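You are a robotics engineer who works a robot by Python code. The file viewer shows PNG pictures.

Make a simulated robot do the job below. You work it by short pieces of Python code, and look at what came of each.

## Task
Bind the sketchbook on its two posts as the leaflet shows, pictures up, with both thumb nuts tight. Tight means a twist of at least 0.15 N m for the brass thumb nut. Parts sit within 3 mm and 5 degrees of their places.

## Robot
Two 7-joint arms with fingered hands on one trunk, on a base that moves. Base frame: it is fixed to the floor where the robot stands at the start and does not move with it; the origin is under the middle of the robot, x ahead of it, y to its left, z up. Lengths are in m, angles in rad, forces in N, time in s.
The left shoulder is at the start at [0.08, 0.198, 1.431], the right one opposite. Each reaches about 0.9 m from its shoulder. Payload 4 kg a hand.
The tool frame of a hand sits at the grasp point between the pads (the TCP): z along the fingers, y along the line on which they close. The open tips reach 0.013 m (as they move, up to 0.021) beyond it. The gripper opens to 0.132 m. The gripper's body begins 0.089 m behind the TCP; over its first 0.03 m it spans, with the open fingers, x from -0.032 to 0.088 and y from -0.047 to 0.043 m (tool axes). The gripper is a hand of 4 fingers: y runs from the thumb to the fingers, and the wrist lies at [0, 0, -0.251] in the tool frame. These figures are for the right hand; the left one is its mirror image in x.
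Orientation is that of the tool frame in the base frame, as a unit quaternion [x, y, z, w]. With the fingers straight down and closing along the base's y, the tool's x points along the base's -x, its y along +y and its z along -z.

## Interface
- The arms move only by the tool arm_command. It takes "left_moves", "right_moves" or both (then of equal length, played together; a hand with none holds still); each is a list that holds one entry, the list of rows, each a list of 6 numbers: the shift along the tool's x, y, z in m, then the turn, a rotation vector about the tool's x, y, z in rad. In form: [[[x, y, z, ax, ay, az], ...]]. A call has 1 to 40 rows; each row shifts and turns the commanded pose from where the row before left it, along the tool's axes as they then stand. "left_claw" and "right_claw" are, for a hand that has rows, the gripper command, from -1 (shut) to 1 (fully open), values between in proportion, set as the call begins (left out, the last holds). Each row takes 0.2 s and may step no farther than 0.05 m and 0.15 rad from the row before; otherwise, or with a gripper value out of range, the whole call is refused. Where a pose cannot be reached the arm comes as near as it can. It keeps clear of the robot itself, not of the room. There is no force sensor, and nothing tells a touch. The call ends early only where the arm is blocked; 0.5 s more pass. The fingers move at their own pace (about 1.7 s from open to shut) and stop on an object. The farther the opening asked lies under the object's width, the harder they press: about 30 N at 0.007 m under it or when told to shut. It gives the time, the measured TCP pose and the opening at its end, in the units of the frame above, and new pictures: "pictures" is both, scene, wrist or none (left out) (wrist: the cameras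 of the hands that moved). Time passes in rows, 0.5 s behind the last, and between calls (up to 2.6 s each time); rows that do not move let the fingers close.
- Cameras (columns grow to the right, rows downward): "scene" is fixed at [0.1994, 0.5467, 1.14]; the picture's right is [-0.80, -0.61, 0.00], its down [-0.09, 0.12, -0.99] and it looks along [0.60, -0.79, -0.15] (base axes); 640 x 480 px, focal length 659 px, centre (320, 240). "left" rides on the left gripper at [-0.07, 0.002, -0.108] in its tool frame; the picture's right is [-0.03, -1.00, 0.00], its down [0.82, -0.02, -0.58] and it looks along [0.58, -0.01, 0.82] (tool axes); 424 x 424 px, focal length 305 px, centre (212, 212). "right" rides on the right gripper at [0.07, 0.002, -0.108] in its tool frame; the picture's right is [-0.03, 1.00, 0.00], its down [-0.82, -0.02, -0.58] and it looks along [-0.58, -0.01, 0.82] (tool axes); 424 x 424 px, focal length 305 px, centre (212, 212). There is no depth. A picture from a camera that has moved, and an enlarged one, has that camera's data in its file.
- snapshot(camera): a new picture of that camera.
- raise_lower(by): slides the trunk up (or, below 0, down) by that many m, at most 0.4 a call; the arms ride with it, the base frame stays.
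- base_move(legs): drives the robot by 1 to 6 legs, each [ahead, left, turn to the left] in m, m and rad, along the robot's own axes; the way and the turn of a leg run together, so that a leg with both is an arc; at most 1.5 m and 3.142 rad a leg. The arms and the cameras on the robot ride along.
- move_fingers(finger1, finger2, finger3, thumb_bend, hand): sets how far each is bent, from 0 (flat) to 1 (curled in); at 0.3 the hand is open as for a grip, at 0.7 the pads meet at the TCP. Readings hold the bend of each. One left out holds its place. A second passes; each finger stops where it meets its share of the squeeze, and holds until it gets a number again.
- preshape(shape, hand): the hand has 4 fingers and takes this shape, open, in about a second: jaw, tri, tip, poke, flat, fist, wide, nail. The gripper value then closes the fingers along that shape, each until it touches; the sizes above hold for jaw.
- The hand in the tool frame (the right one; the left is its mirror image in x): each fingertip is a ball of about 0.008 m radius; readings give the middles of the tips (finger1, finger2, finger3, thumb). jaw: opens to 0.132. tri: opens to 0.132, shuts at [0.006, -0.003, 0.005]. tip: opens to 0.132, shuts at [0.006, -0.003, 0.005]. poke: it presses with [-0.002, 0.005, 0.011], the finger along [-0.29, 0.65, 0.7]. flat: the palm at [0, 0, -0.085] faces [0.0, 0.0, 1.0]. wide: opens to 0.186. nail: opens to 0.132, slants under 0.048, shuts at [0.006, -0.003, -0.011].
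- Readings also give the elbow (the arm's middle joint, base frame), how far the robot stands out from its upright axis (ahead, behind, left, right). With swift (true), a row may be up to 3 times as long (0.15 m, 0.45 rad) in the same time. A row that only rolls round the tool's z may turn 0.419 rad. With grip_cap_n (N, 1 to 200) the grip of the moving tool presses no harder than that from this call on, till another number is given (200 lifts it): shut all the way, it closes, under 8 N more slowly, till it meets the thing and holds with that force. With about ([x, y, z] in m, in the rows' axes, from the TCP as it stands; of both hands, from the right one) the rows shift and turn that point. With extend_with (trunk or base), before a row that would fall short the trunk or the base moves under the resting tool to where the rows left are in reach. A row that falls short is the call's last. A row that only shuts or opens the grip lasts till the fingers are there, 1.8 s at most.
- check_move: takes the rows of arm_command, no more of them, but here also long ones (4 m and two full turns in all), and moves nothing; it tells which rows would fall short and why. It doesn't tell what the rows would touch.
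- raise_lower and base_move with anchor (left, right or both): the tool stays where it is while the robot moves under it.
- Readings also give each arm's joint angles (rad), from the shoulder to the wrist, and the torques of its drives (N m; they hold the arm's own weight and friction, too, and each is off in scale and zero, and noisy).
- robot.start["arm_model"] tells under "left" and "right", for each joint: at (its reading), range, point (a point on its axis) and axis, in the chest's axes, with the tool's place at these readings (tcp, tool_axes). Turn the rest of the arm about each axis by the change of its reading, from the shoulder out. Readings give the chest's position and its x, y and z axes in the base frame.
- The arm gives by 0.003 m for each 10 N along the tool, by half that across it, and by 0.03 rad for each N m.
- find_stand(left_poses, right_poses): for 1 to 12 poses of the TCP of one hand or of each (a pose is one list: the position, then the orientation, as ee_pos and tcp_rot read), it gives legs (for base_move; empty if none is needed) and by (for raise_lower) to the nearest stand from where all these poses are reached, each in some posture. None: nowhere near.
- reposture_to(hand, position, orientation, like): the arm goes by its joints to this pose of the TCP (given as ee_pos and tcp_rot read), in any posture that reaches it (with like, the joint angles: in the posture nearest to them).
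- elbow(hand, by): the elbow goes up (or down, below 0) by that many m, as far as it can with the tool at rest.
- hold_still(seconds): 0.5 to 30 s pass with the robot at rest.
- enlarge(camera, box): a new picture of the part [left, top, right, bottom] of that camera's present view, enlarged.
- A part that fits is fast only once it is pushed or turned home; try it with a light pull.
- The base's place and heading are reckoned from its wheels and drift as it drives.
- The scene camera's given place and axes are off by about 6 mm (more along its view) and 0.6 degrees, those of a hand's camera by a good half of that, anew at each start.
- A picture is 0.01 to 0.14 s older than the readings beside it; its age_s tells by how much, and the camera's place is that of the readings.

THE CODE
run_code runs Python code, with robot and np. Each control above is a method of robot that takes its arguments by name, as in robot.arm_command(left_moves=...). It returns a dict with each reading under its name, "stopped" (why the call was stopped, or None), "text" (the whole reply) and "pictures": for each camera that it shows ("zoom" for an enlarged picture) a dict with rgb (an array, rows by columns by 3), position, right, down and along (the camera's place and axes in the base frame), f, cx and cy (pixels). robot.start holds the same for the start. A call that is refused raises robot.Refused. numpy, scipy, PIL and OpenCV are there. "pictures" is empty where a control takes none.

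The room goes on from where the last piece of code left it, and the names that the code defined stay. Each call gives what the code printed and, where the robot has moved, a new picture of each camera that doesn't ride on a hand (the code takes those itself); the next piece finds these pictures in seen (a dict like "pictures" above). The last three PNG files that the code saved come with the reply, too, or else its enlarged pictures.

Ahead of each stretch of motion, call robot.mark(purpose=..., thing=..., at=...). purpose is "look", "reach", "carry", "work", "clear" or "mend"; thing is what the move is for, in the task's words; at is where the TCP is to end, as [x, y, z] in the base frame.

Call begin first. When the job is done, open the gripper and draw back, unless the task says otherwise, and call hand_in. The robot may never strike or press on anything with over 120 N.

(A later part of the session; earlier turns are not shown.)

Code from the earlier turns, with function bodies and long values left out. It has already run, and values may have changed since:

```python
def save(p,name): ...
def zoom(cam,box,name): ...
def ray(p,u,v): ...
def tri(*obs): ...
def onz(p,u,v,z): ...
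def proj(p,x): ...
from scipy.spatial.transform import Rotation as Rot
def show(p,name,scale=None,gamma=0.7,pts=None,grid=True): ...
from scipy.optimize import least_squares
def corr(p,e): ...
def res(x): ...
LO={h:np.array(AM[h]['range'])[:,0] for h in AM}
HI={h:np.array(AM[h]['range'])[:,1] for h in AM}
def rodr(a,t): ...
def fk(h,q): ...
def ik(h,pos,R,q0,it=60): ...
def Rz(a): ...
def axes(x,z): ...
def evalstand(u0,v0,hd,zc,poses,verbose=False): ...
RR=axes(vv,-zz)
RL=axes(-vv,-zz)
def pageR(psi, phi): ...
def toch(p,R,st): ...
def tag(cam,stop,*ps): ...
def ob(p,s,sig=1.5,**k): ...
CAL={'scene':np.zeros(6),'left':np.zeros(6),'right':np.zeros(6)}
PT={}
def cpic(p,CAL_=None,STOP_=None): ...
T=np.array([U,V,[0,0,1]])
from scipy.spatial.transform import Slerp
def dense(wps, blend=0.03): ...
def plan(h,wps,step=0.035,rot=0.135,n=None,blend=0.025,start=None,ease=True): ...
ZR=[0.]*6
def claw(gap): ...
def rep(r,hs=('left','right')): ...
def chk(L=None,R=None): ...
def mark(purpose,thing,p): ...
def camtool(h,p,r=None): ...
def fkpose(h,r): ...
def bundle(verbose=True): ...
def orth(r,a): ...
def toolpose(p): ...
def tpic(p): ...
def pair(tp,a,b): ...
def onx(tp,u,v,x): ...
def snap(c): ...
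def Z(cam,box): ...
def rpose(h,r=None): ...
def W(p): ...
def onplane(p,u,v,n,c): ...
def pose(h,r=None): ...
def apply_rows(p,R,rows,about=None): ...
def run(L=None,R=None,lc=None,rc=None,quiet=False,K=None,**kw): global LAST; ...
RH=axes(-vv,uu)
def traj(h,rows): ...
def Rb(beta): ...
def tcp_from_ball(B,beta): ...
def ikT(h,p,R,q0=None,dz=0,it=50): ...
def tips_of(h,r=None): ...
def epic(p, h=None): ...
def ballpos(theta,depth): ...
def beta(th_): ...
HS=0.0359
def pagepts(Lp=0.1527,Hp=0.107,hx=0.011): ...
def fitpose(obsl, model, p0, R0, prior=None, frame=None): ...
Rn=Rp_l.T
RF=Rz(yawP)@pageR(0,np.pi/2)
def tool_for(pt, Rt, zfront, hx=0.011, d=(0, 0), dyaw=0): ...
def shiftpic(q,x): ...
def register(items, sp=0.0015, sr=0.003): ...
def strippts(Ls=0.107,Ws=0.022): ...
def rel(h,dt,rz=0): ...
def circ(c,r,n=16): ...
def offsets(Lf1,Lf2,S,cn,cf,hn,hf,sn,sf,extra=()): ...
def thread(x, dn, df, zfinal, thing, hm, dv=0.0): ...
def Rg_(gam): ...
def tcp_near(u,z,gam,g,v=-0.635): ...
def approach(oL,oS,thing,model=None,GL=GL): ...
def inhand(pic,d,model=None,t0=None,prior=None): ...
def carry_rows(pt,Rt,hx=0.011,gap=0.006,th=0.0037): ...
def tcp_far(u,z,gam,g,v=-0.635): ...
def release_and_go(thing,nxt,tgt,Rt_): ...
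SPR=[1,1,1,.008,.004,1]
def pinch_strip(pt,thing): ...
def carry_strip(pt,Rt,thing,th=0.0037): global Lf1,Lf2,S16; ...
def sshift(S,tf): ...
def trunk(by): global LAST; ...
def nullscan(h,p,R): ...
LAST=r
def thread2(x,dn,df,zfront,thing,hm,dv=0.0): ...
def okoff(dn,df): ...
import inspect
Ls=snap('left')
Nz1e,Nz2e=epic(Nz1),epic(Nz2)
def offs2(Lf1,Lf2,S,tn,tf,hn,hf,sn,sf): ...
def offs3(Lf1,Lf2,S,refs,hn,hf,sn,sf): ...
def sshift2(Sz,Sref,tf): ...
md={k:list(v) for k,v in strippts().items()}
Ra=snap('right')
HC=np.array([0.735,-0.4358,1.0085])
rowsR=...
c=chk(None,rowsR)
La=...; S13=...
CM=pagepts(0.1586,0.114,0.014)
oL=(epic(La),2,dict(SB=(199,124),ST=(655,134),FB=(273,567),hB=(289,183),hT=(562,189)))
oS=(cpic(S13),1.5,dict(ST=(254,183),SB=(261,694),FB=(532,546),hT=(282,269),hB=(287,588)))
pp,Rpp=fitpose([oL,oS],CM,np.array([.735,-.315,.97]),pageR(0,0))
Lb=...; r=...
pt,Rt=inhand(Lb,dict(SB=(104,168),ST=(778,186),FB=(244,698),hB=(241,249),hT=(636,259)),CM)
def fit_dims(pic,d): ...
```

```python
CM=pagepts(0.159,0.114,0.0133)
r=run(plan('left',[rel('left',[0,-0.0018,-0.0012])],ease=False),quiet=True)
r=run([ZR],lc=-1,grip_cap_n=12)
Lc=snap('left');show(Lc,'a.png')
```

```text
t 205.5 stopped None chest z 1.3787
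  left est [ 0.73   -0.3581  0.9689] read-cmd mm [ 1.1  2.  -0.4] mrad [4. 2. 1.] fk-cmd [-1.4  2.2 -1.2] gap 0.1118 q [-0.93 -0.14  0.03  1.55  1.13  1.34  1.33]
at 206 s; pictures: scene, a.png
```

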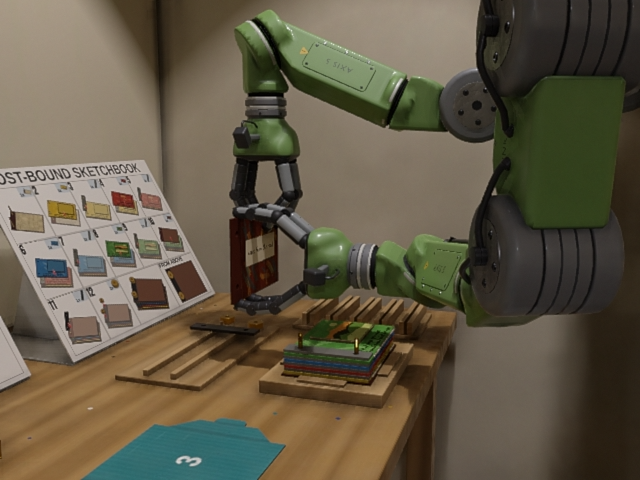

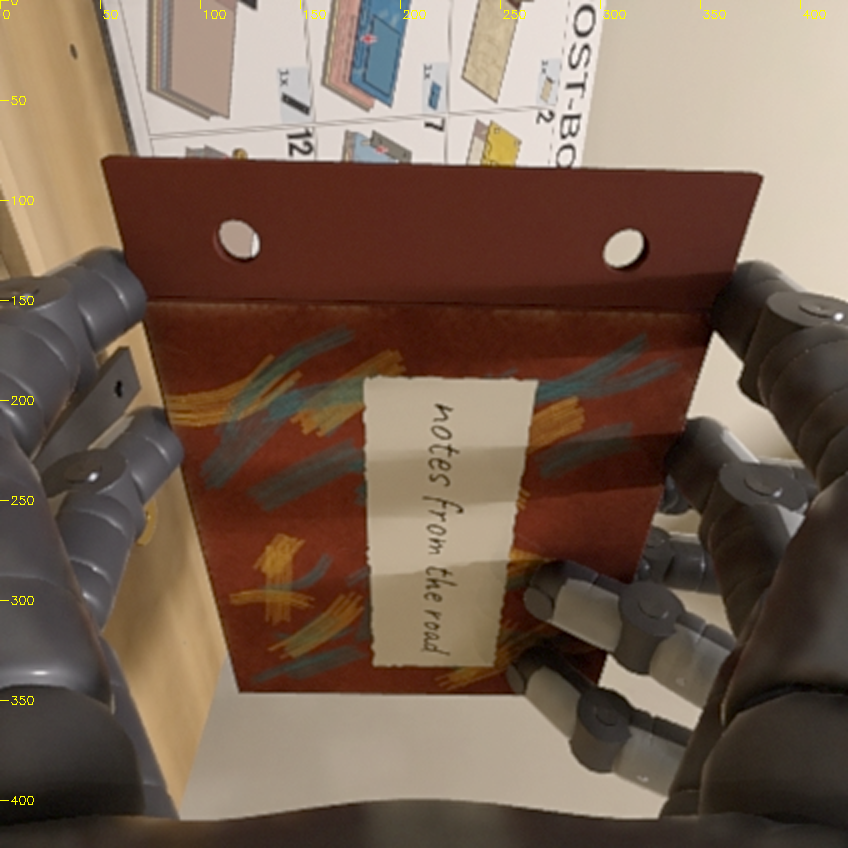

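```python
pt,Rt=inhand(Lc,dict(SB=(101,158),ST=(764,176),FB=(240,691),hB=(236,240),hT=(627,249)),CM)
rowsL,tg=carry_rows(pt,Rt,hx=0.0133,th=0.004)
tg0=tg
rowsR=[ZR,ZR]+plan('right',[([0.735,-0.475,1.034],RR),([0.745,-0.56,1.025],RR)],step=0.03)
c=chk([ZR]*6+rowsL,rowsR);print(tg)
if 'every row is in reach' in c['text'] and abs(pt[2]-0.002)<0.002:
    mark('carry','cover',tg)
    r=run([ZR]*6+rowsL,rowsR,rc=claw(0.020))
    Lf1=Z('left',[40,25,150,135]);Lf2=Z('left',[280,30,390,140]);show(Lf1,'a.png');show(Lf2,'b.png');S16=Z('scene',[270,305,390,395]);show(S16,'c.png')
```

```text
fit res [-0.1  0.4  0.3 -0.  -0.2 -0.   0.3 -0.4 -0.3 -0.1]
[-0.0413 -0.0012  0.0033] [0.0009 0.004  0.0019]
every row is in reach
left fingertips at the last pose, as now bent (base frame): [[0.598, -0.114, 0.898], [0.61, -0.148, 0.898], [0.729, -0.108, 0.899], [0.718, -0.074, 0.898]]
right fingertips at the last pose, as now bent (base frame): [[0.887, -0.27, 1.02], [0.898, -0.304, 1.019], [0.884, -0.309, 1.019], [0.872, -0.275, 1.02]]
[ 0.5924 -0.3176  0.9054]
t 211.1 stopped None chest z 1.3778
  left est [ 0.5919 -0.3175  0.9052] read-cmd mm [-2.1  0.7 -0.7] mrad [-1.  1.  0.] fk-cmd [-2.8  2.  -0.4] gap 0.1113 q [-0.56 -0.29  0.55  1.73  2.03  2.65 -0.34]
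  right est [ 0.7449 -0.5597  1.0249] read-cmd mm [-0.6  1.1 -0.3] mrad [ 1. -2. -3.] fk-cmd [-1.8  2.8  0.7] gap 0.0203 q [-0.04  0.05  1.22  0.7   2.1   2.57  1.94]
at 211 s; pictures: scene, a.png, b.png, c.png
```

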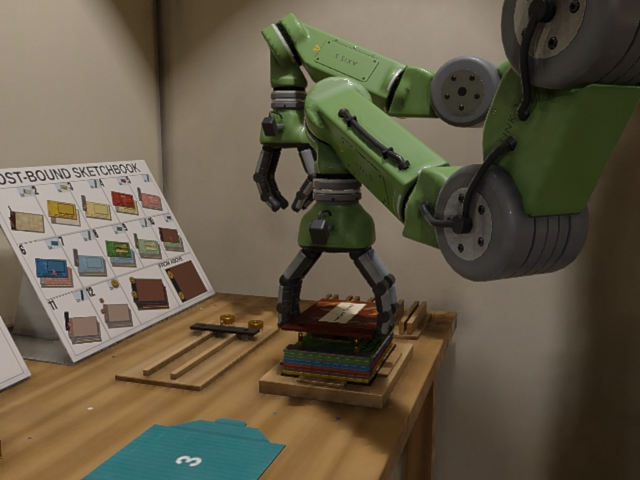

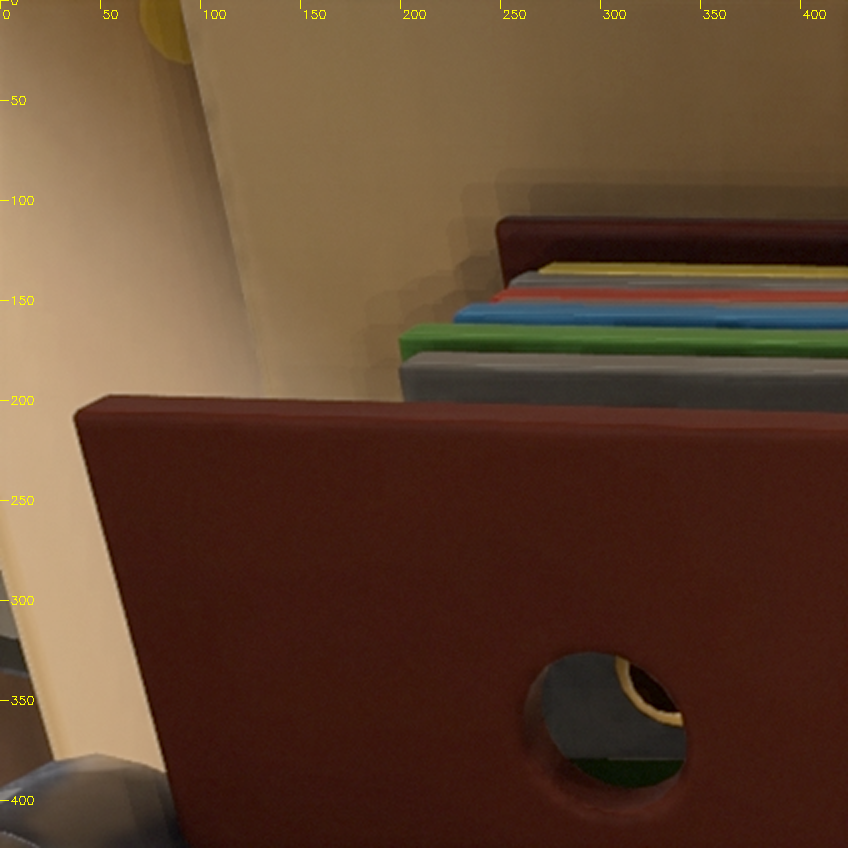

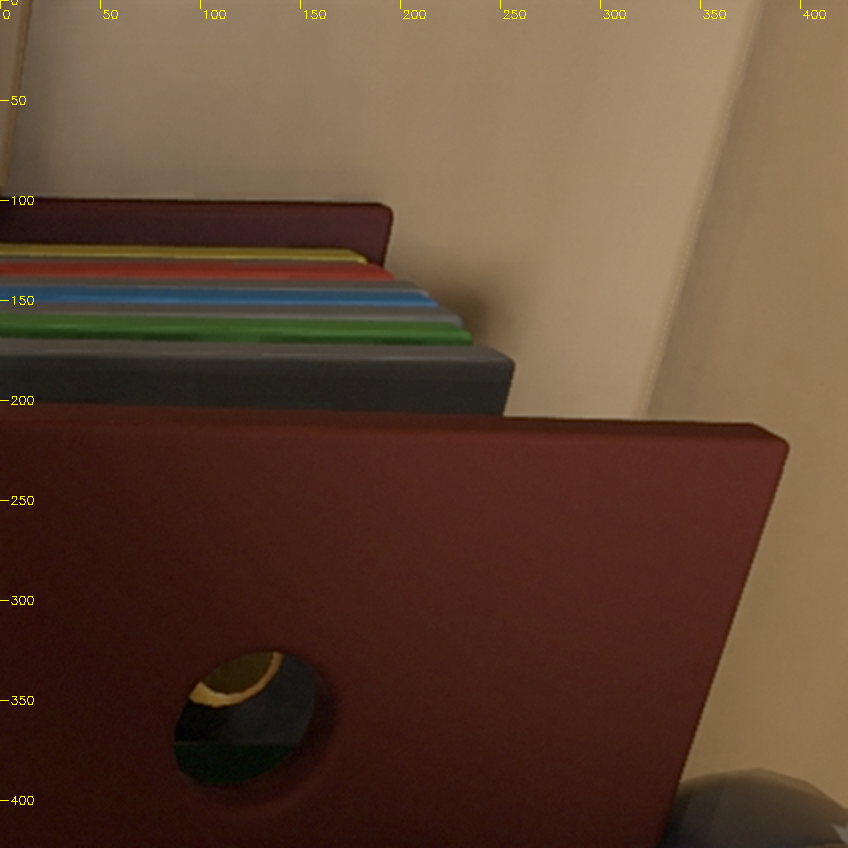

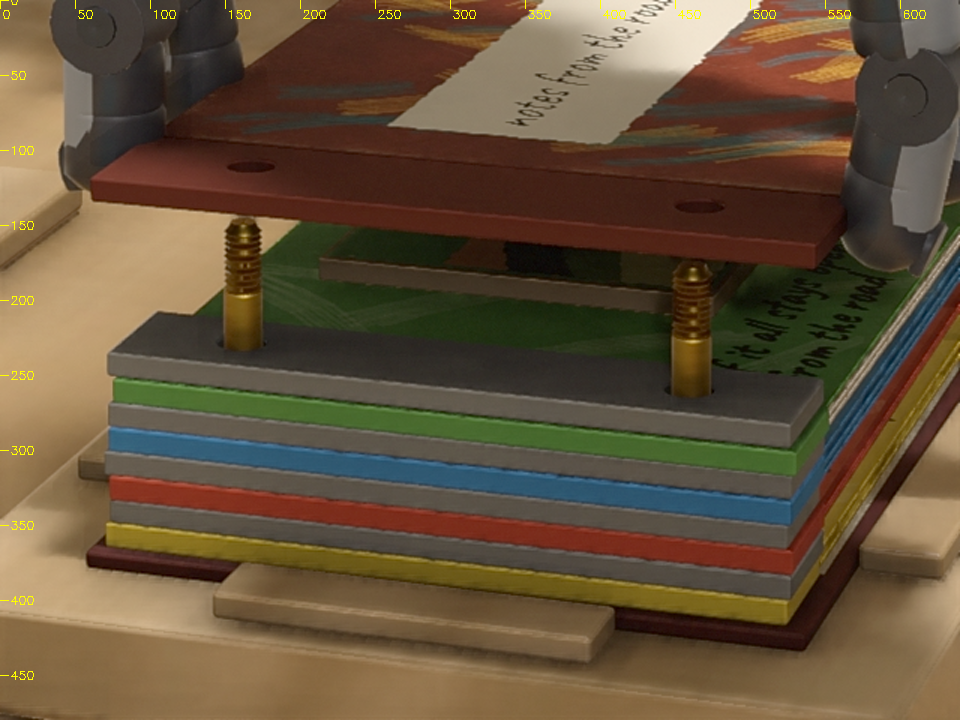

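```python
x,dn,df,e1,e2=offsets(Lf1,Lf2,sshift(S16,(243,221)),(496,227),(393,212),(606,733),(255,729),(700,206.5),(252,166.5))
print(proj(e1,PT['ntip'])*2,proj(e2,PT['ftip'])*2)
```

```text
scene shift px [3.7983 1.4491]
  reg shift mm [-0.4 -0.5 -1.3] mrad [-0.2 -0.8 -8.1] res [ 0.3 -2.1 -0.3  2.1]
near hole - post [-1.  -0.1  9.3] [0.0002, 0.0002] far [-1.2 -0.7  8.7] [0.0001, 0.0001]
[669.993  674.3364] [233.8406 659.3064]
at 211 s; pictures: none, as the robot has not moved
```

```python
hm=pt+Rt@np.array([0.0133,0,0])
def correct(h,dn,df,hm,dz=0.0,gain=1.0):
    p_,R_=pose(h);d=(dn+df)/2*gain;yaw=-(df[1]-dn[1])/(2*HS)
    if abs(yaw)<0.003: yaw=0
    R2=Rz(yaw)@R_;q_=p_+R_@hm-R2@hm+[-d[0],-d[1],dz]
    rows=plan(h,[(q_,R2)],ease=False)
    return run(rows) if h=='left' else run(None,rows)
r=correct('left',dn,df,hm,dz=-0.003)
Lf1=Z('left',[40,25,150,135]);Lf2=Z('left',[280,30,390,140]);show(Lf1,'a.png');show(Lf2,'b.png');S16=Z('scene',[270,305,390,395]);show(S16,'c.png')
```

```text
t 211.6 stopped None chest z 1.3778
  left est [ 0.5932 -0.3173  0.9021] read-cmd mm [-0.  -0.5 -0.6] mrad [ 1. -1. -0.] fk-cmd [-2.   1.6  0.2] gap 0.1113 q [-0.56 -0.28  0.54  1.72  2.04  2.64 -0.33]
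at 212 s; pictures: scene, a.png, b.png, c.png
```

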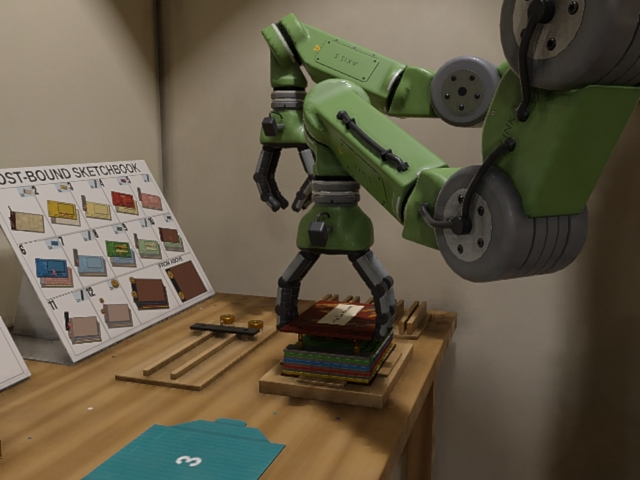

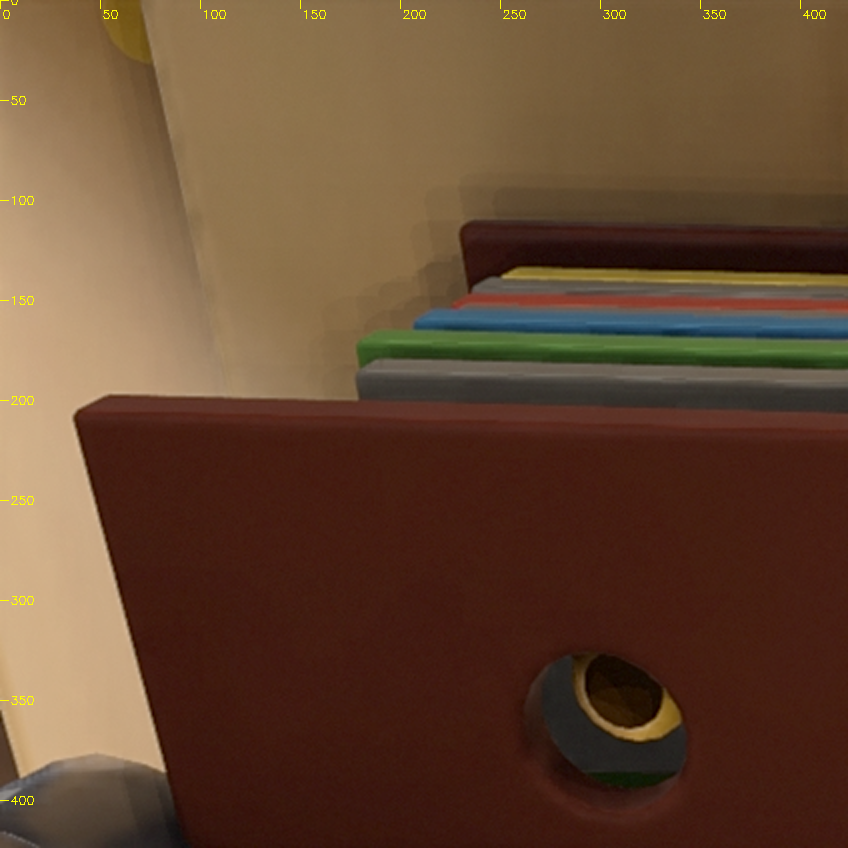

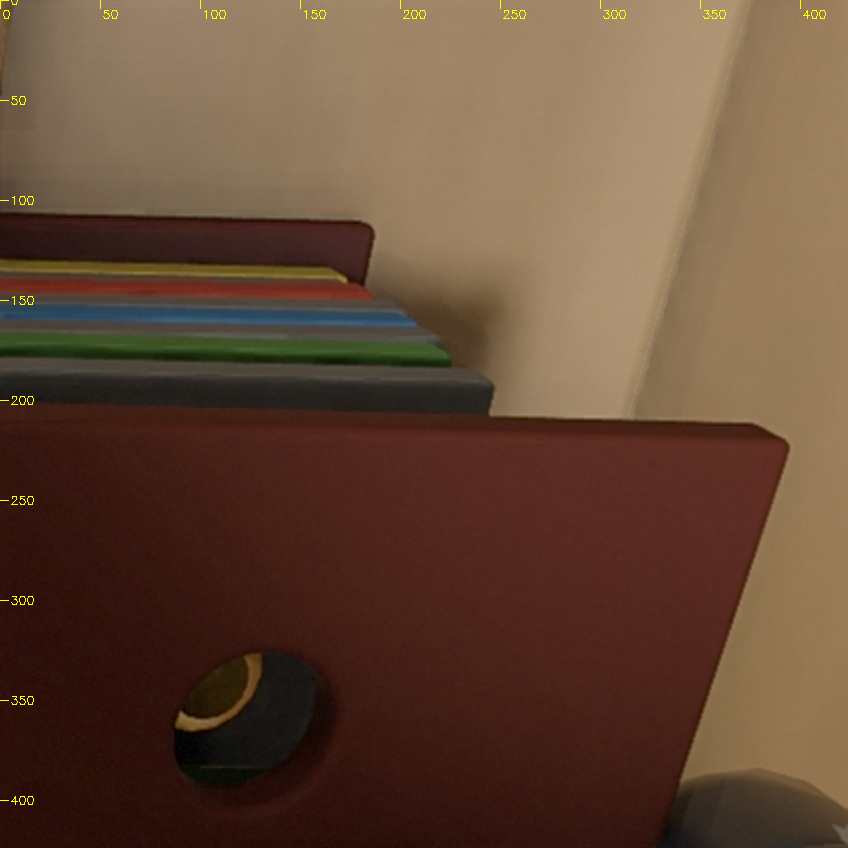

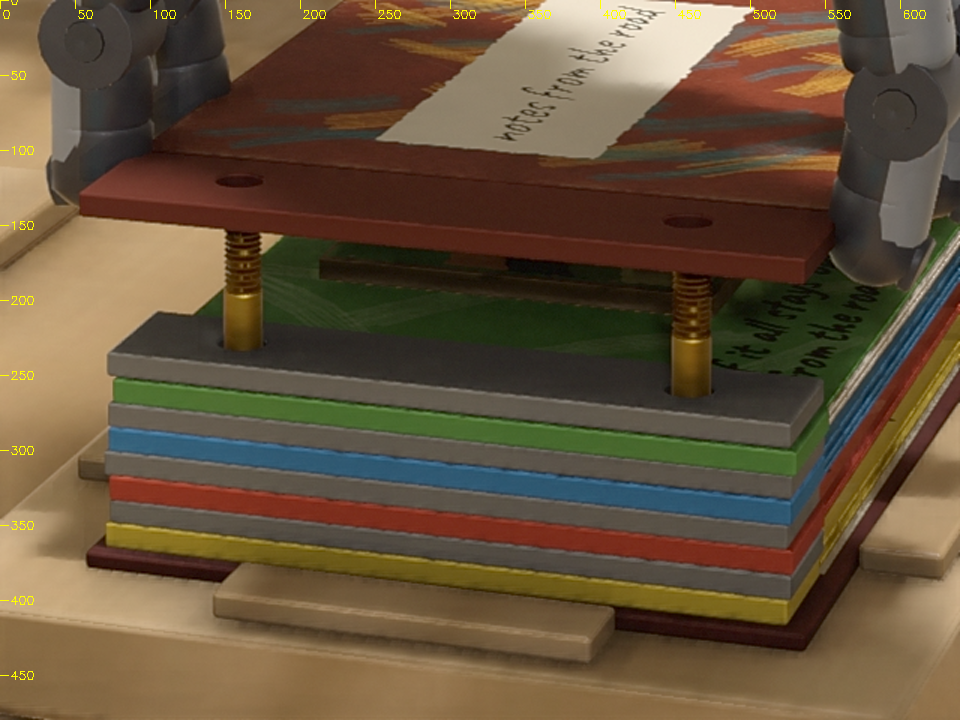

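```python
x,dn,df,e1,e2=offsets(Lf1,Lf2,sshift(S16,(243,221)),(459,232),(375,231),(606,733),(255,729),(688,221.5),(240,181),extra=[(0,PT['ntip'],(625,688)),(1,PT['ftip'],(212,681))])
if max(np.abs(dn[:2]).max(),np.abs(df[:2]).max())<0.0012:
    g=np.array([0.4,0.7,1])
    r=thread2(x,dn*g,df*g,0.8721+0.0017+0.004,'cover',hm)
    S17=Z('scene',[270,305,390,395]);show(S17,'c.png')
```

```text
scene shift px [3.7983 1.4491]
  reg shift mm [ 0.1 -0.7 -0.4] mrad [ 1.8 -2.3 -9.5] res [ 0.3 -2.7  0.1  1.5  0.2  0.  -0.5  0.9]
near hole - post [ 0.7 -0.1  6.9] [0.0001, 0.0001] far [ 0.6 -0.2  6.3] [0.0, 0.0]
t 213.2 stopped None chest z 1.3778
  left est [ 0.5928 -0.3175  0.881 ] read-cmd mm [-0.8  1.6  0.1] mrad [ 1.  2. -0.] fk-cmd [-2.7  2.6  1.1] gap 0.1113 q [-0.56 -0.25  0.45  1.74  2.13  2.52 -0.23]
at 213 s; pictures: scene, c.png
```

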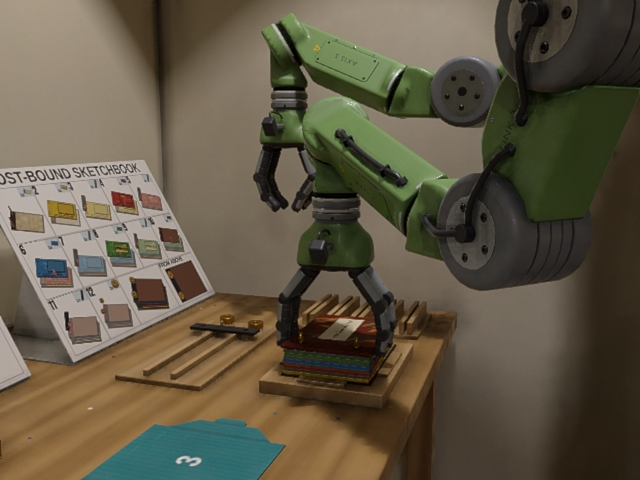

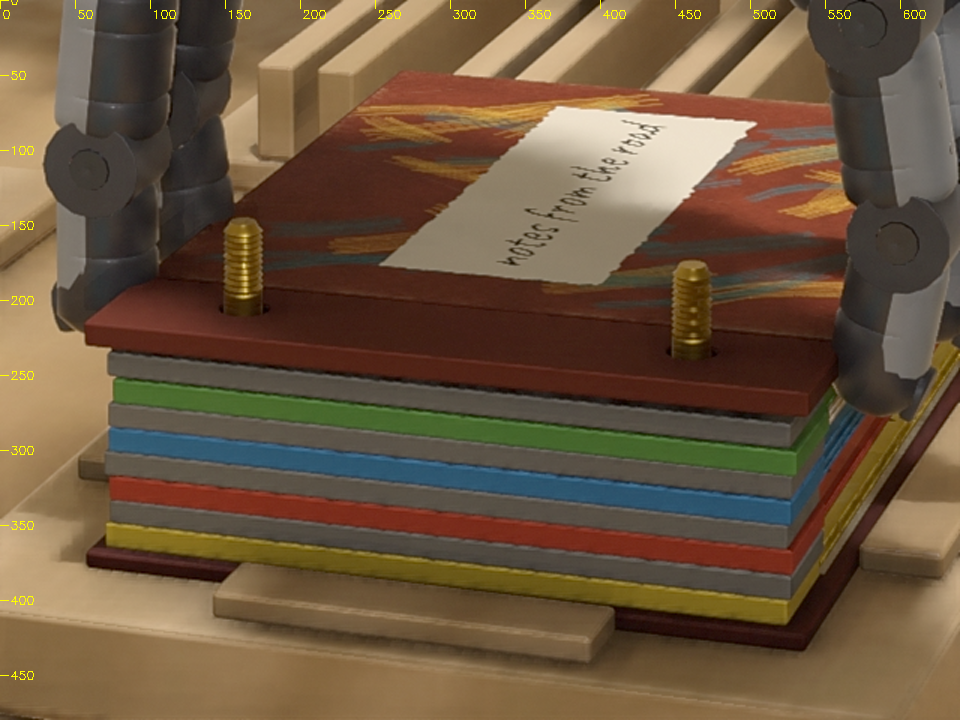

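```python
np.set_printoptions(precision=4,suppress=True,linewidth=160)
for dz in (0,-0.02,-0.04,-0.06):
    print('dz',dz)
    for h,p,R,nm in (('left',[0.8046,-0.411,0.8445],RL,'bar'),('right',[0.802,-0.411,0.8445],RR,'bar'),('right',[0.772,-0.4955,0.842],RR,'nutN'),('right',[0.829,-0.511,0.842],RR,'nutF'),('right',[0.5578,-0.3076,0.89],RR,'postN'),('right',[0.6294,-0.3076,0.89],RR,'postF'),('right',[0.5936,-0.272,0.90],RR,'barpost')):
        q,err,m,pts=ikT(h,p,R,dz=dz,it=100);print('  ',h,nm,q.round(2),np.round(err,4),np.round(m,2))
print(LO,HI);print(LAST['trunk travel left (down, up)'])
# bar and nuts from the pictures taken at the fourth strip
for nm,uv,z in (('barN',(275,578),0.8428),('barF',(550,582),0.8428),('nutN',(315,683),0.841),('nutF',(496,714),0.841)):
    print(nm,T@onz(Lse0,uv[0]/2,uv[1]/2,z) if 'Lse0' in globals() else T@onz(epic(Ls) if False else Nz1e,0,0,z)*0)
print(T@onz(Nz1e,343/2,495/2,0.841),T@onz(Nz2e,401/2,552/2,0.841))
print({k:T@PT[k] for k in ('barN','barF','nutN','nutF','s4N','s4F')})
```

```text
dz 0
   left bar [-0.41  0.73 -0.02  0.8   2.56  1.83  0.04] 0.0 0.3
   right bar [-0.33  0.65 -0.06  1.    2.51  1.94  2.64] 0.0 0.35
   right nutN [-0.17  0.5  -0.02  1.19  2.45  2.06  2.41] 0.0 0.41
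   right nutF [-0.15  0.78 -0.08  0.79  2.58  1.8   2.52] 0.0 0.28
   right postN [-0.75 -0.2   0.39  1.77  2.08  2.59  2.62] 0.0 0.27
   right postF [-0.65  0.05  0.27  1.62  2.12  2.54  2.57] 0.0 0.32
   right barpost [-0.78 -0.03  0.38  1.63  2.07  2.61  2.65] 0.0 0.26
dz -0.02
   left bar [-0.41  0.7   0.02  0.87  2.51  1.93 -0.01] 0.0 0.35
   right bar [-0.33  0.64 -0.05  1.07  2.46  2.04  2.58] 0.0 0.4
   right nutN [-0.17  0.49  0.01  1.24  2.39  2.15  2.36] 0.0 0.46
   right nutF [-0.15  0.75 -0.06  0.88  2.53  1.91  2.47] 0.0 0.34
   right postN [-0.75 -0.34  0.7   1.62  2.08  2.6   2.62] 0.0 0.26
   right postF [-0.65 -0.09  0.6   1.45  2.12  2.55  2.57] 0.0 0.31
   right barpost [-0.78 -0.17  0.68  1.47  2.07  2.61  2.64] 0.0 0.25
dz -0.04
   left bar [-0.41  0.68  0.06  0.92  2.46  2.03 -0.06] 0.0 0.4
   right bar [-0.33  0.63 -0.03  1.12  2.4   2.14  2.53] 0.0 0.42
   right nutN [-0.17  0.47  0.06  1.26  2.33  2.25  2.3 ] 0.0 0.51
   right nutF [-0.15  0.74 -0.04  0.94  2.47  2.01  2.41] 0.0 0.39
   right postN [-0.75 -0.45  0.92  1.5   2.07  2.61  2.61] 0.0 0.25
   right postF [-0.65 -0.2   0.84  1.31  2.12  2.55  2.56] 0.0 0.31
   right barpost [-0.78 -0.27  0.91  1.33  2.07  2.61  2.64] 0.0 0.25
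dz -0.06
   left bar [-0.41  0.64  0.13  0.93  2.42  2.12 -0.11] 0.0 0.45
   right bar [-0.33  0.63 -0.    1.16  2.34  2.23  2.47] 0.0 0.45
   right nutN [-0.17  0.41  0.21  1.22  2.28  2.32  2.25] 0.0 0.54
   right nutF [-0.15  0.73 -0.02  1.    2.42  2.11  2.36] 0.0 0.44
   right postN [-0.75 -0.53  1.11  1.4   2.06  2.62  2.6 ] 0.0 0.24
   right postF [-0.65 -0.27  1.04  1.19  2.11  2.56  2.56] 0.0 0.31
   right barpost [-0.78 -0.34  1.1   1.22  2.06  2.62  2.64] 0.0 0.24
{'left': array([-1.8675, -1.1519, -0.4538,  0.0349, -2.8623, -2.8623, -3.002 ]), 'right': array([-1.8675, -1.1519, -0.4538,  0.0349, -2.8623, -2.8623, -3.002 ])} {'left': array([1.8675, 2.1642, 1.6581, 2.5656, 2.8623, 2.8623, 3.002 ]), 'right': array([1.8675, 2.1642, 1.6581, 2.5656, 2.8623, 2.8623, 3.002 ])}
[-0.787, 0.053]
barN [ 0. -0.  0.]
barF [ 0. -0.  0.]
nutN [ 0. -0.  0.]
nutF [ 0. -0.  0.]
[ 0.773  -0.4789  0.841 ] [ 0.8307 -0.4949  0.841 ]
{'barN': array([ 0.7662, -0.4287,  0.8427]), 'barF': array([ 0.8379, -0.429 ,  0.8423]), 'nutN': array([ 0.7719, -0.4787,  0.841 ]), 'nutF': array([ 0.8288, -0.4942,  0.8412]), 's4N': array([ 0.7662, -0.3865,  0.8416]), 's4F': array([ 0.8375, -0.3868,  0.8415])}
at 213 s; pictures: none, as the robot has not moved
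```

```python
sl=Slerp([0,1],Rot.from_matrix([RL,RH]))
Ssc=cpic(snap('scene'))
for p,f in (([0.62,-0.05,1.06],0.25),([0.66,-0.04,1.10],0.4),([0.62,-0.08,1.10],0.35),([0.70,-0.06,1.10],0.3),([0.60,-0.10,1.04],0.2)):
    R=sl(f).as_matrix();q,err,m,pts=ikT('left',p,R,it=200)
    print(p,f,q.round(2),round(err,4),round(m,2));print('   ',[ (pp.round(2).tolist(),proj(Ssc,T.T@pp).round(0).tolist()) for pp in (pts[3],pts[5],np.array(p))])
q,err,m,pts=ikT('right',[0.5578,-0.3076,0.89],RR,it=200);print(pts.round(3))
```

```text
[0.62, -0.05, 1.06] 0.25 [ 0.45 -0.94  1.07  2.17  2.28  2.46 -1.15] 0.0 0.21
    [([0.28, -0.11, 1.12], [651.0, 157.0]), ([0.52, -0.05, 1.29], [322.0, -80.0]), ([0.62, -0.05, 1.06], [214.0, 222.0])]
[0.66, -0.04, 1.1] 0.4 [ 0.52 -0.74  0.86  2.33  2.47  2.33 -1.07] 0.0 0.24
    [([0.3, -0.11, 1.09], [617.0, 190.0]), ([0.51, -0.04, 1.3], [333.0, -102.0]), ([0.66, -0.04, 1.1], [165.0, 174.0])]
[0.62, -0.08, 1.1] 0.35 [ 0.29 -0.93  0.95  2.4   2.29  2.38 -0.95] 0.0 0.17
    [([0.26, -0.1, 1.11], [680.0, 167.0]), ([0.49, -0.08, 1.31], [377.0, -103.0]), ([0.62, -0.08, 1.1], [228.0, 173.0])]
[0.7, -0.06, 1.1] 0.3 [ 0.34 -0.8   1.31  1.85  2.27  2.43 -1.03] 0.0 0.35
    [([0.35, -0.09, 1.13], [556.0, 137.0]), ([0.59, -0.06, 1.32], [251.0, -111.0]), ([0.7, -0.06, 1.1], [137.0, 172.0])]
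[0.6, -0.1, 1.04] 0.2 [ 0.15 -1.    1.05  2.17  2.16  2.47 -0.92] 0.0 0.15
    [([0.26, -0.09, 1.12], [687.0, 153.0]), ([0.52, -0.1, 1.28], [342.0, -44.0]), ([0.6, -0.1, 1.04], [259.0, 238.0])]
[[ 0.275 -0.478  1.478]
 [ 0.275 -0.478  1.378]
 [ 0.247 -0.495  1.213]
 [ 0.305 -0.46   1.056]
 [ 0.394 -0.406  1.06 ]
 [ 0.558 -0.308  1.141]
 [ 0.558 -0.308  1.071]]
at 213 s; pictures: none, as the robot has not moved
```

```python
p_,R_=pose('left')
LP=np.array([0.68,-0.05,1.08]);RLP=sl(0.3).as_matrix()
rowsL=plan('left',[([p_[0],p_[1],0.925],R_),([0.61,-0.25,0.98],sl(0.08).as_matrix()),(LP,RLP)],step=0.035,blend=0.018)
GB=np.array([0.802,-0.4109,0.8452]);RB=Rz(-0.003)@RR
rr=plan('right',[([0.79,-0.45,0.94],RB),(GB+[0,0,0.04],RB),(GB+[0,0,0.012],RB)],step=0.032,blend=0.016)
rr+=plan('right',[(GB,RB)],step=0.006,start=apply_rows(*pose('right'),rr),ease=False)
rowsR=[ZR]*3+rr
c=chk(rowsL,rowsR);print(len(rowsL),len(rowsR))
if 'every row is in reach' in c['text']:
    mark('clear','cover',[p_[0],p_[1],0.925])
    run([ZR,ZR],lc=claw(0.131),quiet=True)
    S=Z('scene',[270,305,390,395]);show(S,'c.png')
    mark('reach','black bar',GB)
    r=run(rowsL,rowsR,rc=claw(0.122))
    Rb=snap('right');show(Rb,'a.png')
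```

```text
every row is in reach
left fingertips at the last pose, as now bent (base frame): [[0.605, 0.171, 1.045], [0.617, 0.137, 1.045], [0.723, 0.173, 1.102], [0.711, 0.207, 1.102]]
right fingertips at the last pose, as now bent (base frame): [[0.902, -0.108, 0.839], [0.913, -0.142, 0.839], [0.879, -0.154, 0.839], [0.868, -0.119, 0.839]]
12 15
t 218.5 stopped None chest z 1.3773
  left est [ 0.6805 -0.0503  1.0796] read-cmd mm [ 2.7 -2.9 -1.2] mrad [-3. -1. -5.] fk-cmd [ 0.8 -2.3 -1.1] gap 0.1322 q [ 0.39 -0.64  0.97  2.1   2.2   2.57 -1.18]
  right est [ 0.8016 -0.4105  0.8451] read-cmd mm [-1.6  1.5 -0.4] mrad [ 1. -2. -0.] fk-cmd [-2.9  3.   0.2] gap 0.1234 q [-0.34  0.47  0.37  0.71  2.55  1.87  2.68]
at 219 s; pictures: scene, c.png, a.png
```

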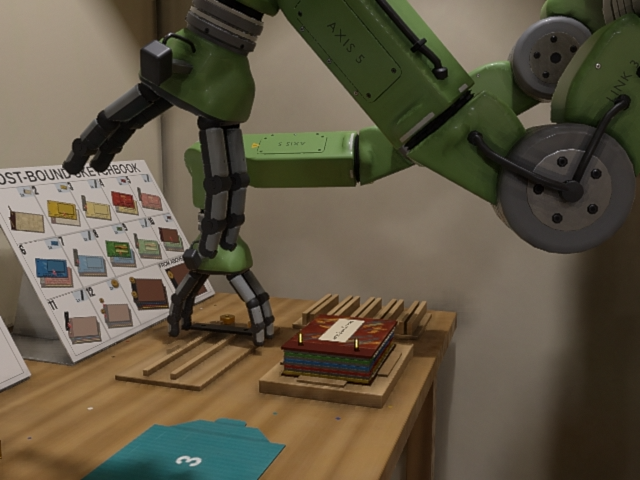

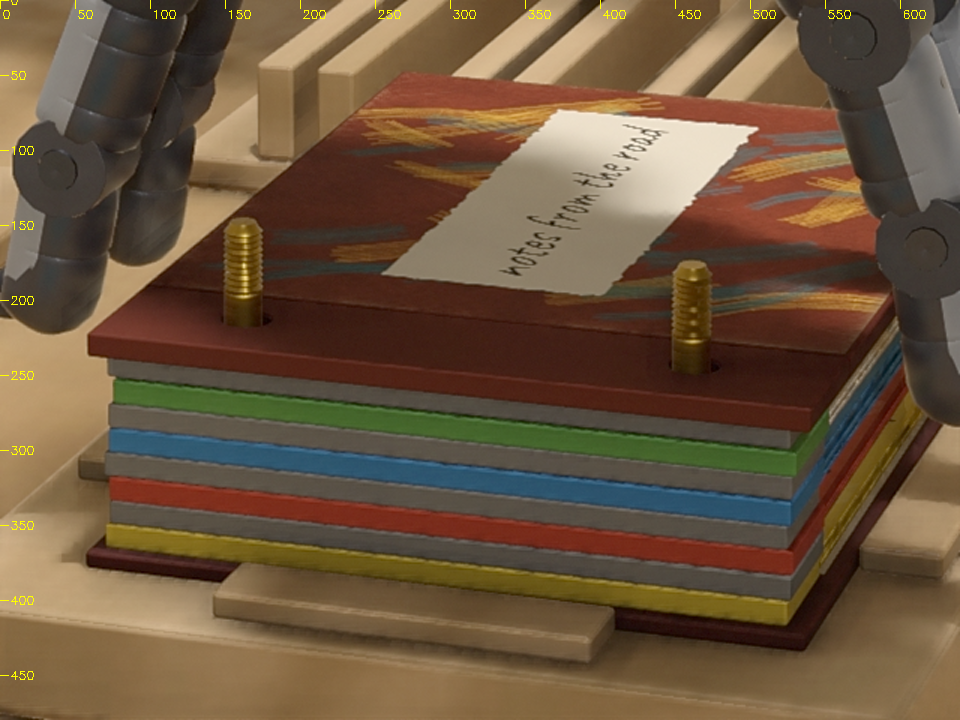

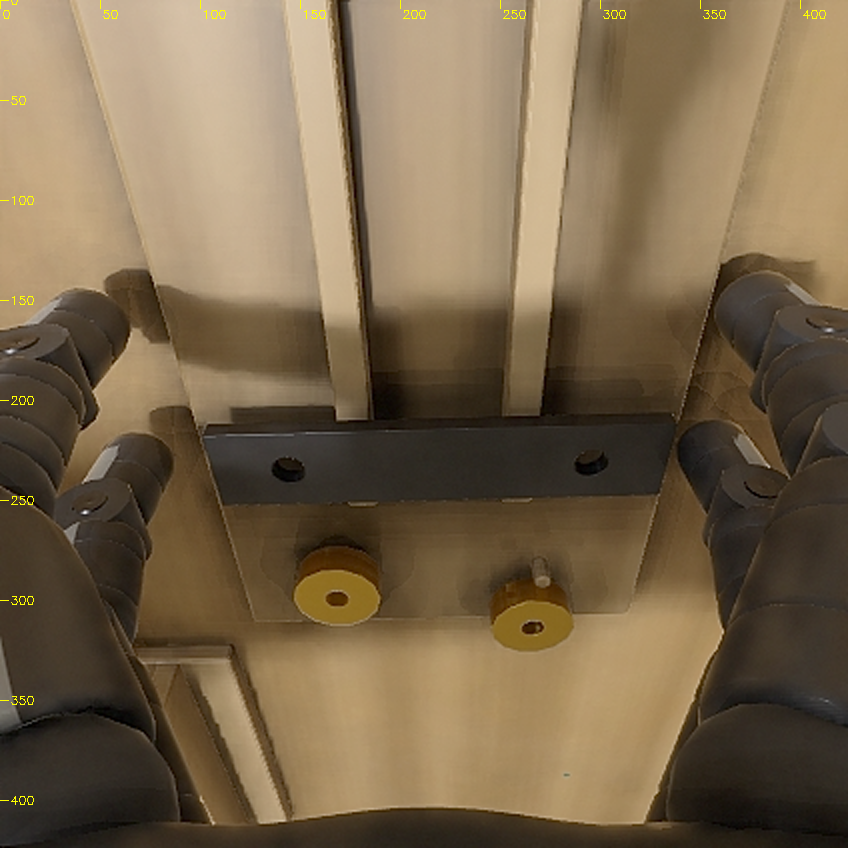

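```python
B1=Z('right',[85,190,175,280]);B2=Z('right',[265,185,355,275]);show(B1,'a.png');show(B2,'b.png')
RnR=RR.T@RF
ptb,Rtb=fitpose([(tpic(Rb),2,dict(SB=(202,436),ST=(677,423),FB=(225,505),FT=(656,495),hB=(289,469),hT=(591,461)))],md,np.array([-0.018,0,0.003]),RnR,frame='own',prior=SPR)
print(ptb,Rot.from_matrix(Rtb@RnR.T).as_rotvec(),CAL['right'],LAST['right_fingertips'])
S=Z('scene',[160,290,290,370]);show(S,'c.png')
```

```text
fit res [ 0.5 -0.6 -0.4 -0.3 -0.5  0.2  0.8 -0.1  0.1  0.4 -0.5  0.5 -0.   0.  -0.   0.1  0.1 -0. ]
[-0.0181  0.0041  0.0024] [ 0.0006  0.0005 -0.0046] [ 0.0002 -0.0024 -0.0046 -0.0021  0.0033  0.0021] [[0.0182, 0.0693, 0.005], [-0.0172, 0.069, 0.0054], [-0.018, -0.069, 0.0061], [0.0179, -0.0687, 0.0055]]
at 219 s; pictures: a.png, b.png, c.png
```

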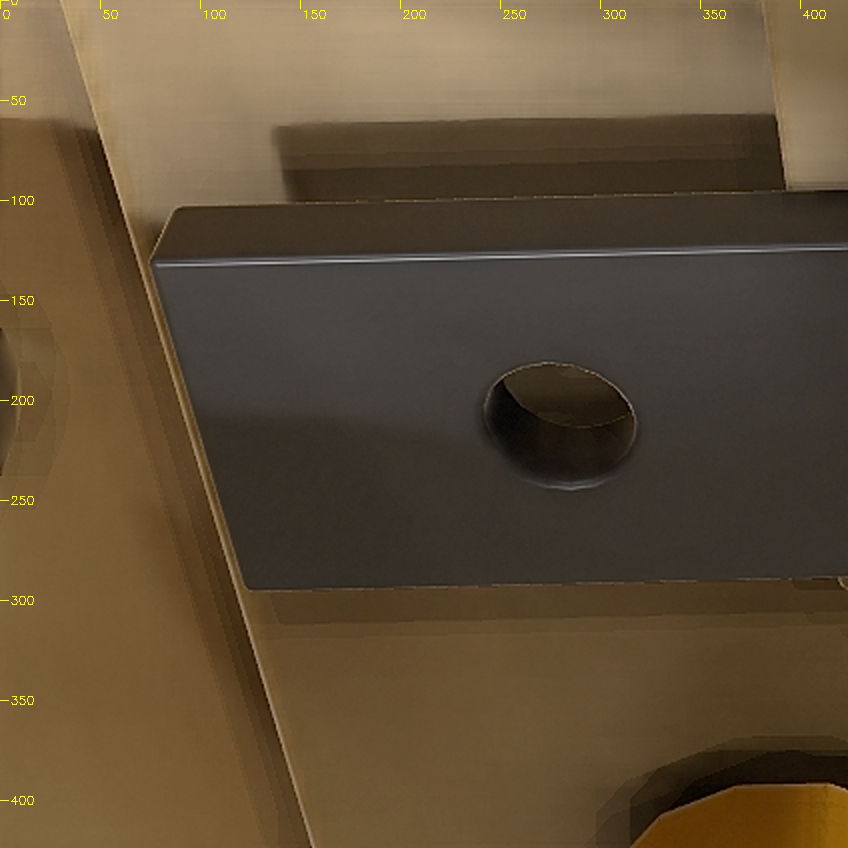

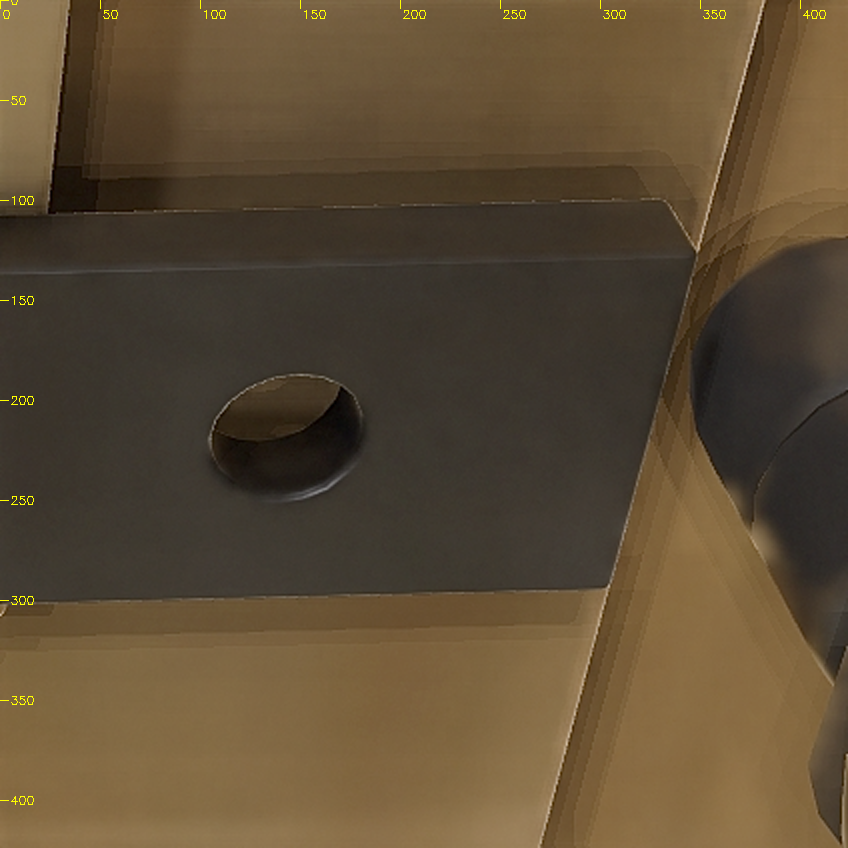

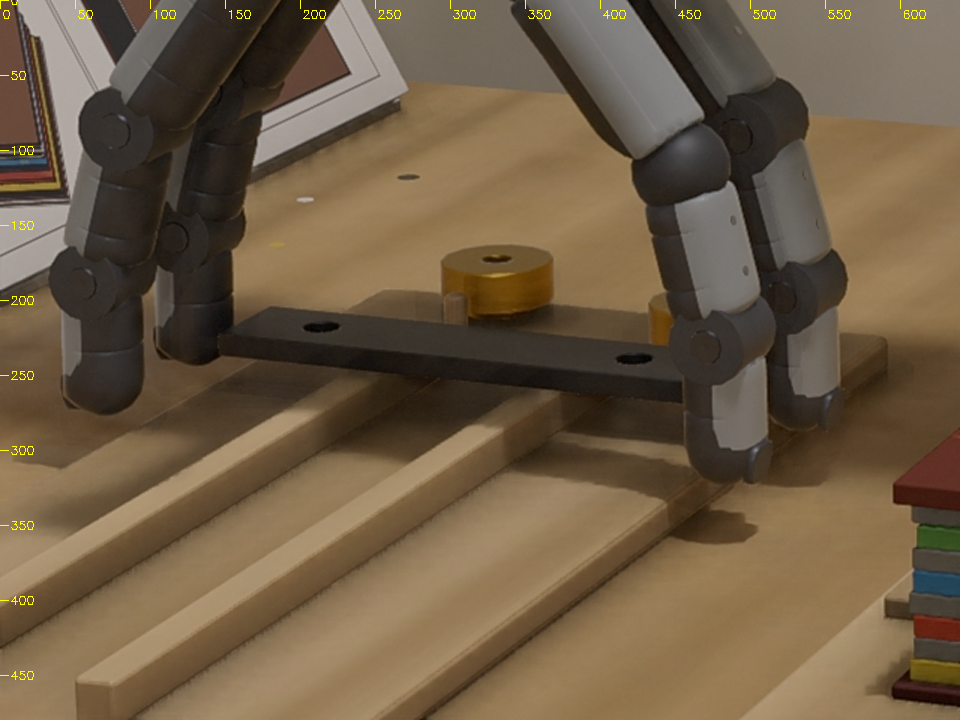

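```python
from PIL import Image,ImageDraw
def balls(pic,tips,fn='a.png',r=0.008,extra=()):
    tp=tpic(pic);im=Image.fromarray(pic['rgb']).resize((848,848),Image.BICUBIC);d=ImageDraw.Draw(im)
    for t in tips:
        t=np.array(t);a=t-tp['position'];D=np.linalg.norm(a);a/=D;e1_=np.cross(a,[0,1,0.]);e1_/=np.linalg.norm(e1_);e2_=np.cross(a,e1_)
        rr=r*np.sqrt(1-r*r/D/D);cc=t-a*r*r/D
        P=[tuple(proj(tp,cc+rr*(np.cos(w)*e1_+np.sin(w)*e2_))*2) for w in np.linspace(0,2*np.pi,60)]
        d.line(P,fill=(0,255,0),width=1)
    for P3 in extra: d.line([tuple(proj(tp,np.array(X))*2) for X in P3],fill=(255,0,0),width=1)
    im.save(fn)
balls(Rb,[[0.018,0.069,0.0053],[-0.018,0.069,0.0053],[-0.018,-0.069,0.0053],[0.018,-0.069,0.0053]],'a.png')
balls(Ra,[[0.018,0.0179,0.005],[-0.018,0.0179,0.005],[-0.018,-0.0179,0.005],[0.018,-0.0179,0.005]],'b.png')
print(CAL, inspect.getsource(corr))
```

```text
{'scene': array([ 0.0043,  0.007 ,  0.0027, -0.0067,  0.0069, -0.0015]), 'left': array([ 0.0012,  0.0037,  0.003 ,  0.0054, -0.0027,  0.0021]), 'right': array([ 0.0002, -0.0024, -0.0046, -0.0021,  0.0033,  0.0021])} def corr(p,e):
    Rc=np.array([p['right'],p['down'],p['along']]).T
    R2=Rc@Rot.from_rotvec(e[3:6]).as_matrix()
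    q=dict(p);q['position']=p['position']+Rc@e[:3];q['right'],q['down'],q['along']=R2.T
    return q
at 219 s; pictures: a.png, b.png
```

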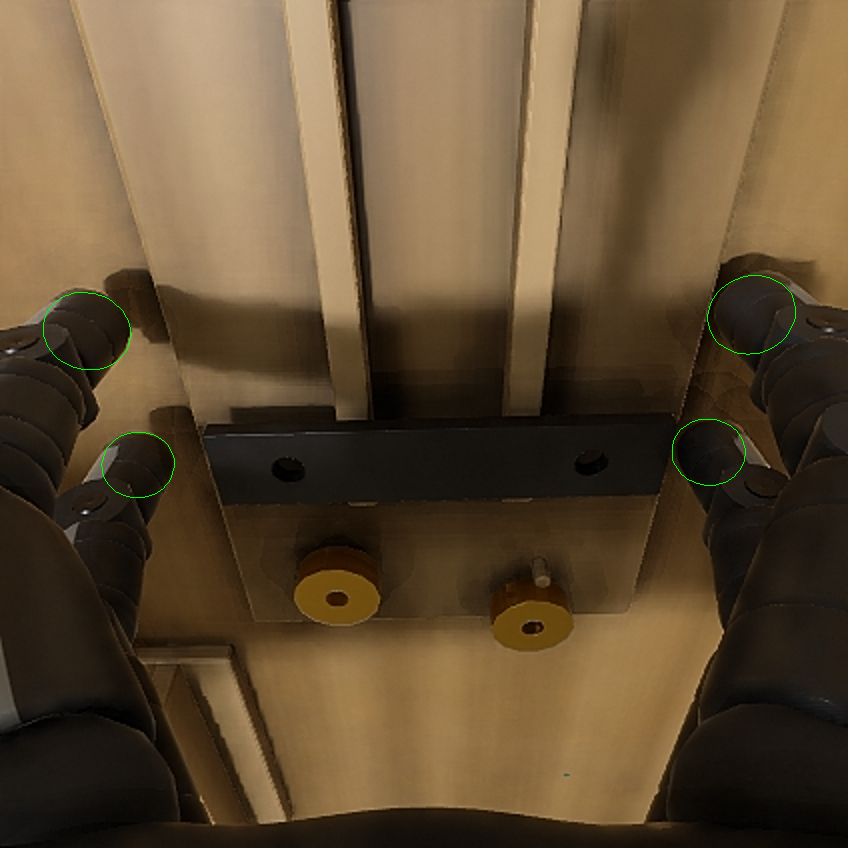

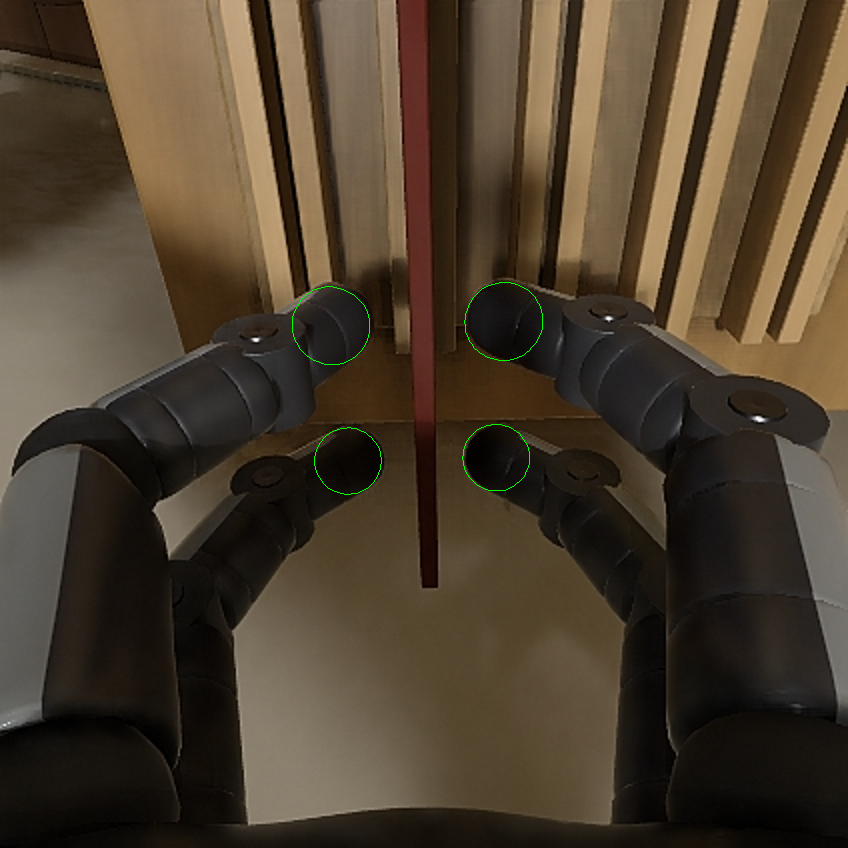

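```python
r=run(None,plan('right',[rel('right',[0,0.0032,0.0002])],ease=False),quiet=True)
r=run(None,[ZR],rc=claw(0.090),grip_cap_n=10,quiet=True)
mark('carry','black bar',pose('right')[0]+[0,0,0.015])
r=run(None,plan('right',[rel('right',[0,0,-0.015])],step=0.008));print(r['right_fingertips'])
Rb2=snap('right');show(Rb2,'a.png');S=Z('scene',[160,280,290,360]);show(S,'c.png')
```

```text
t 222.2 stopped None chest z 1.3773
  right est [ 0.8037 -0.4099  0.8596] read-cmd mm [-1.7  0.4  0.7] mrad [ 0. -1. -0.] fk-cmd [-2.2  0.1  0.5] gap 0.0945 q [-0.33  0.46  0.4   0.72  2.52  1.92  2.66]
[[0.0182, 0.052, 0.0049], [-0.0182, 0.0601, 0.0042], [-0.0185, -0.0599, 0.0048], [0.0185, -0.053, 0.0048]]
at 222 s; pictures: scene, a.png, c.png
```

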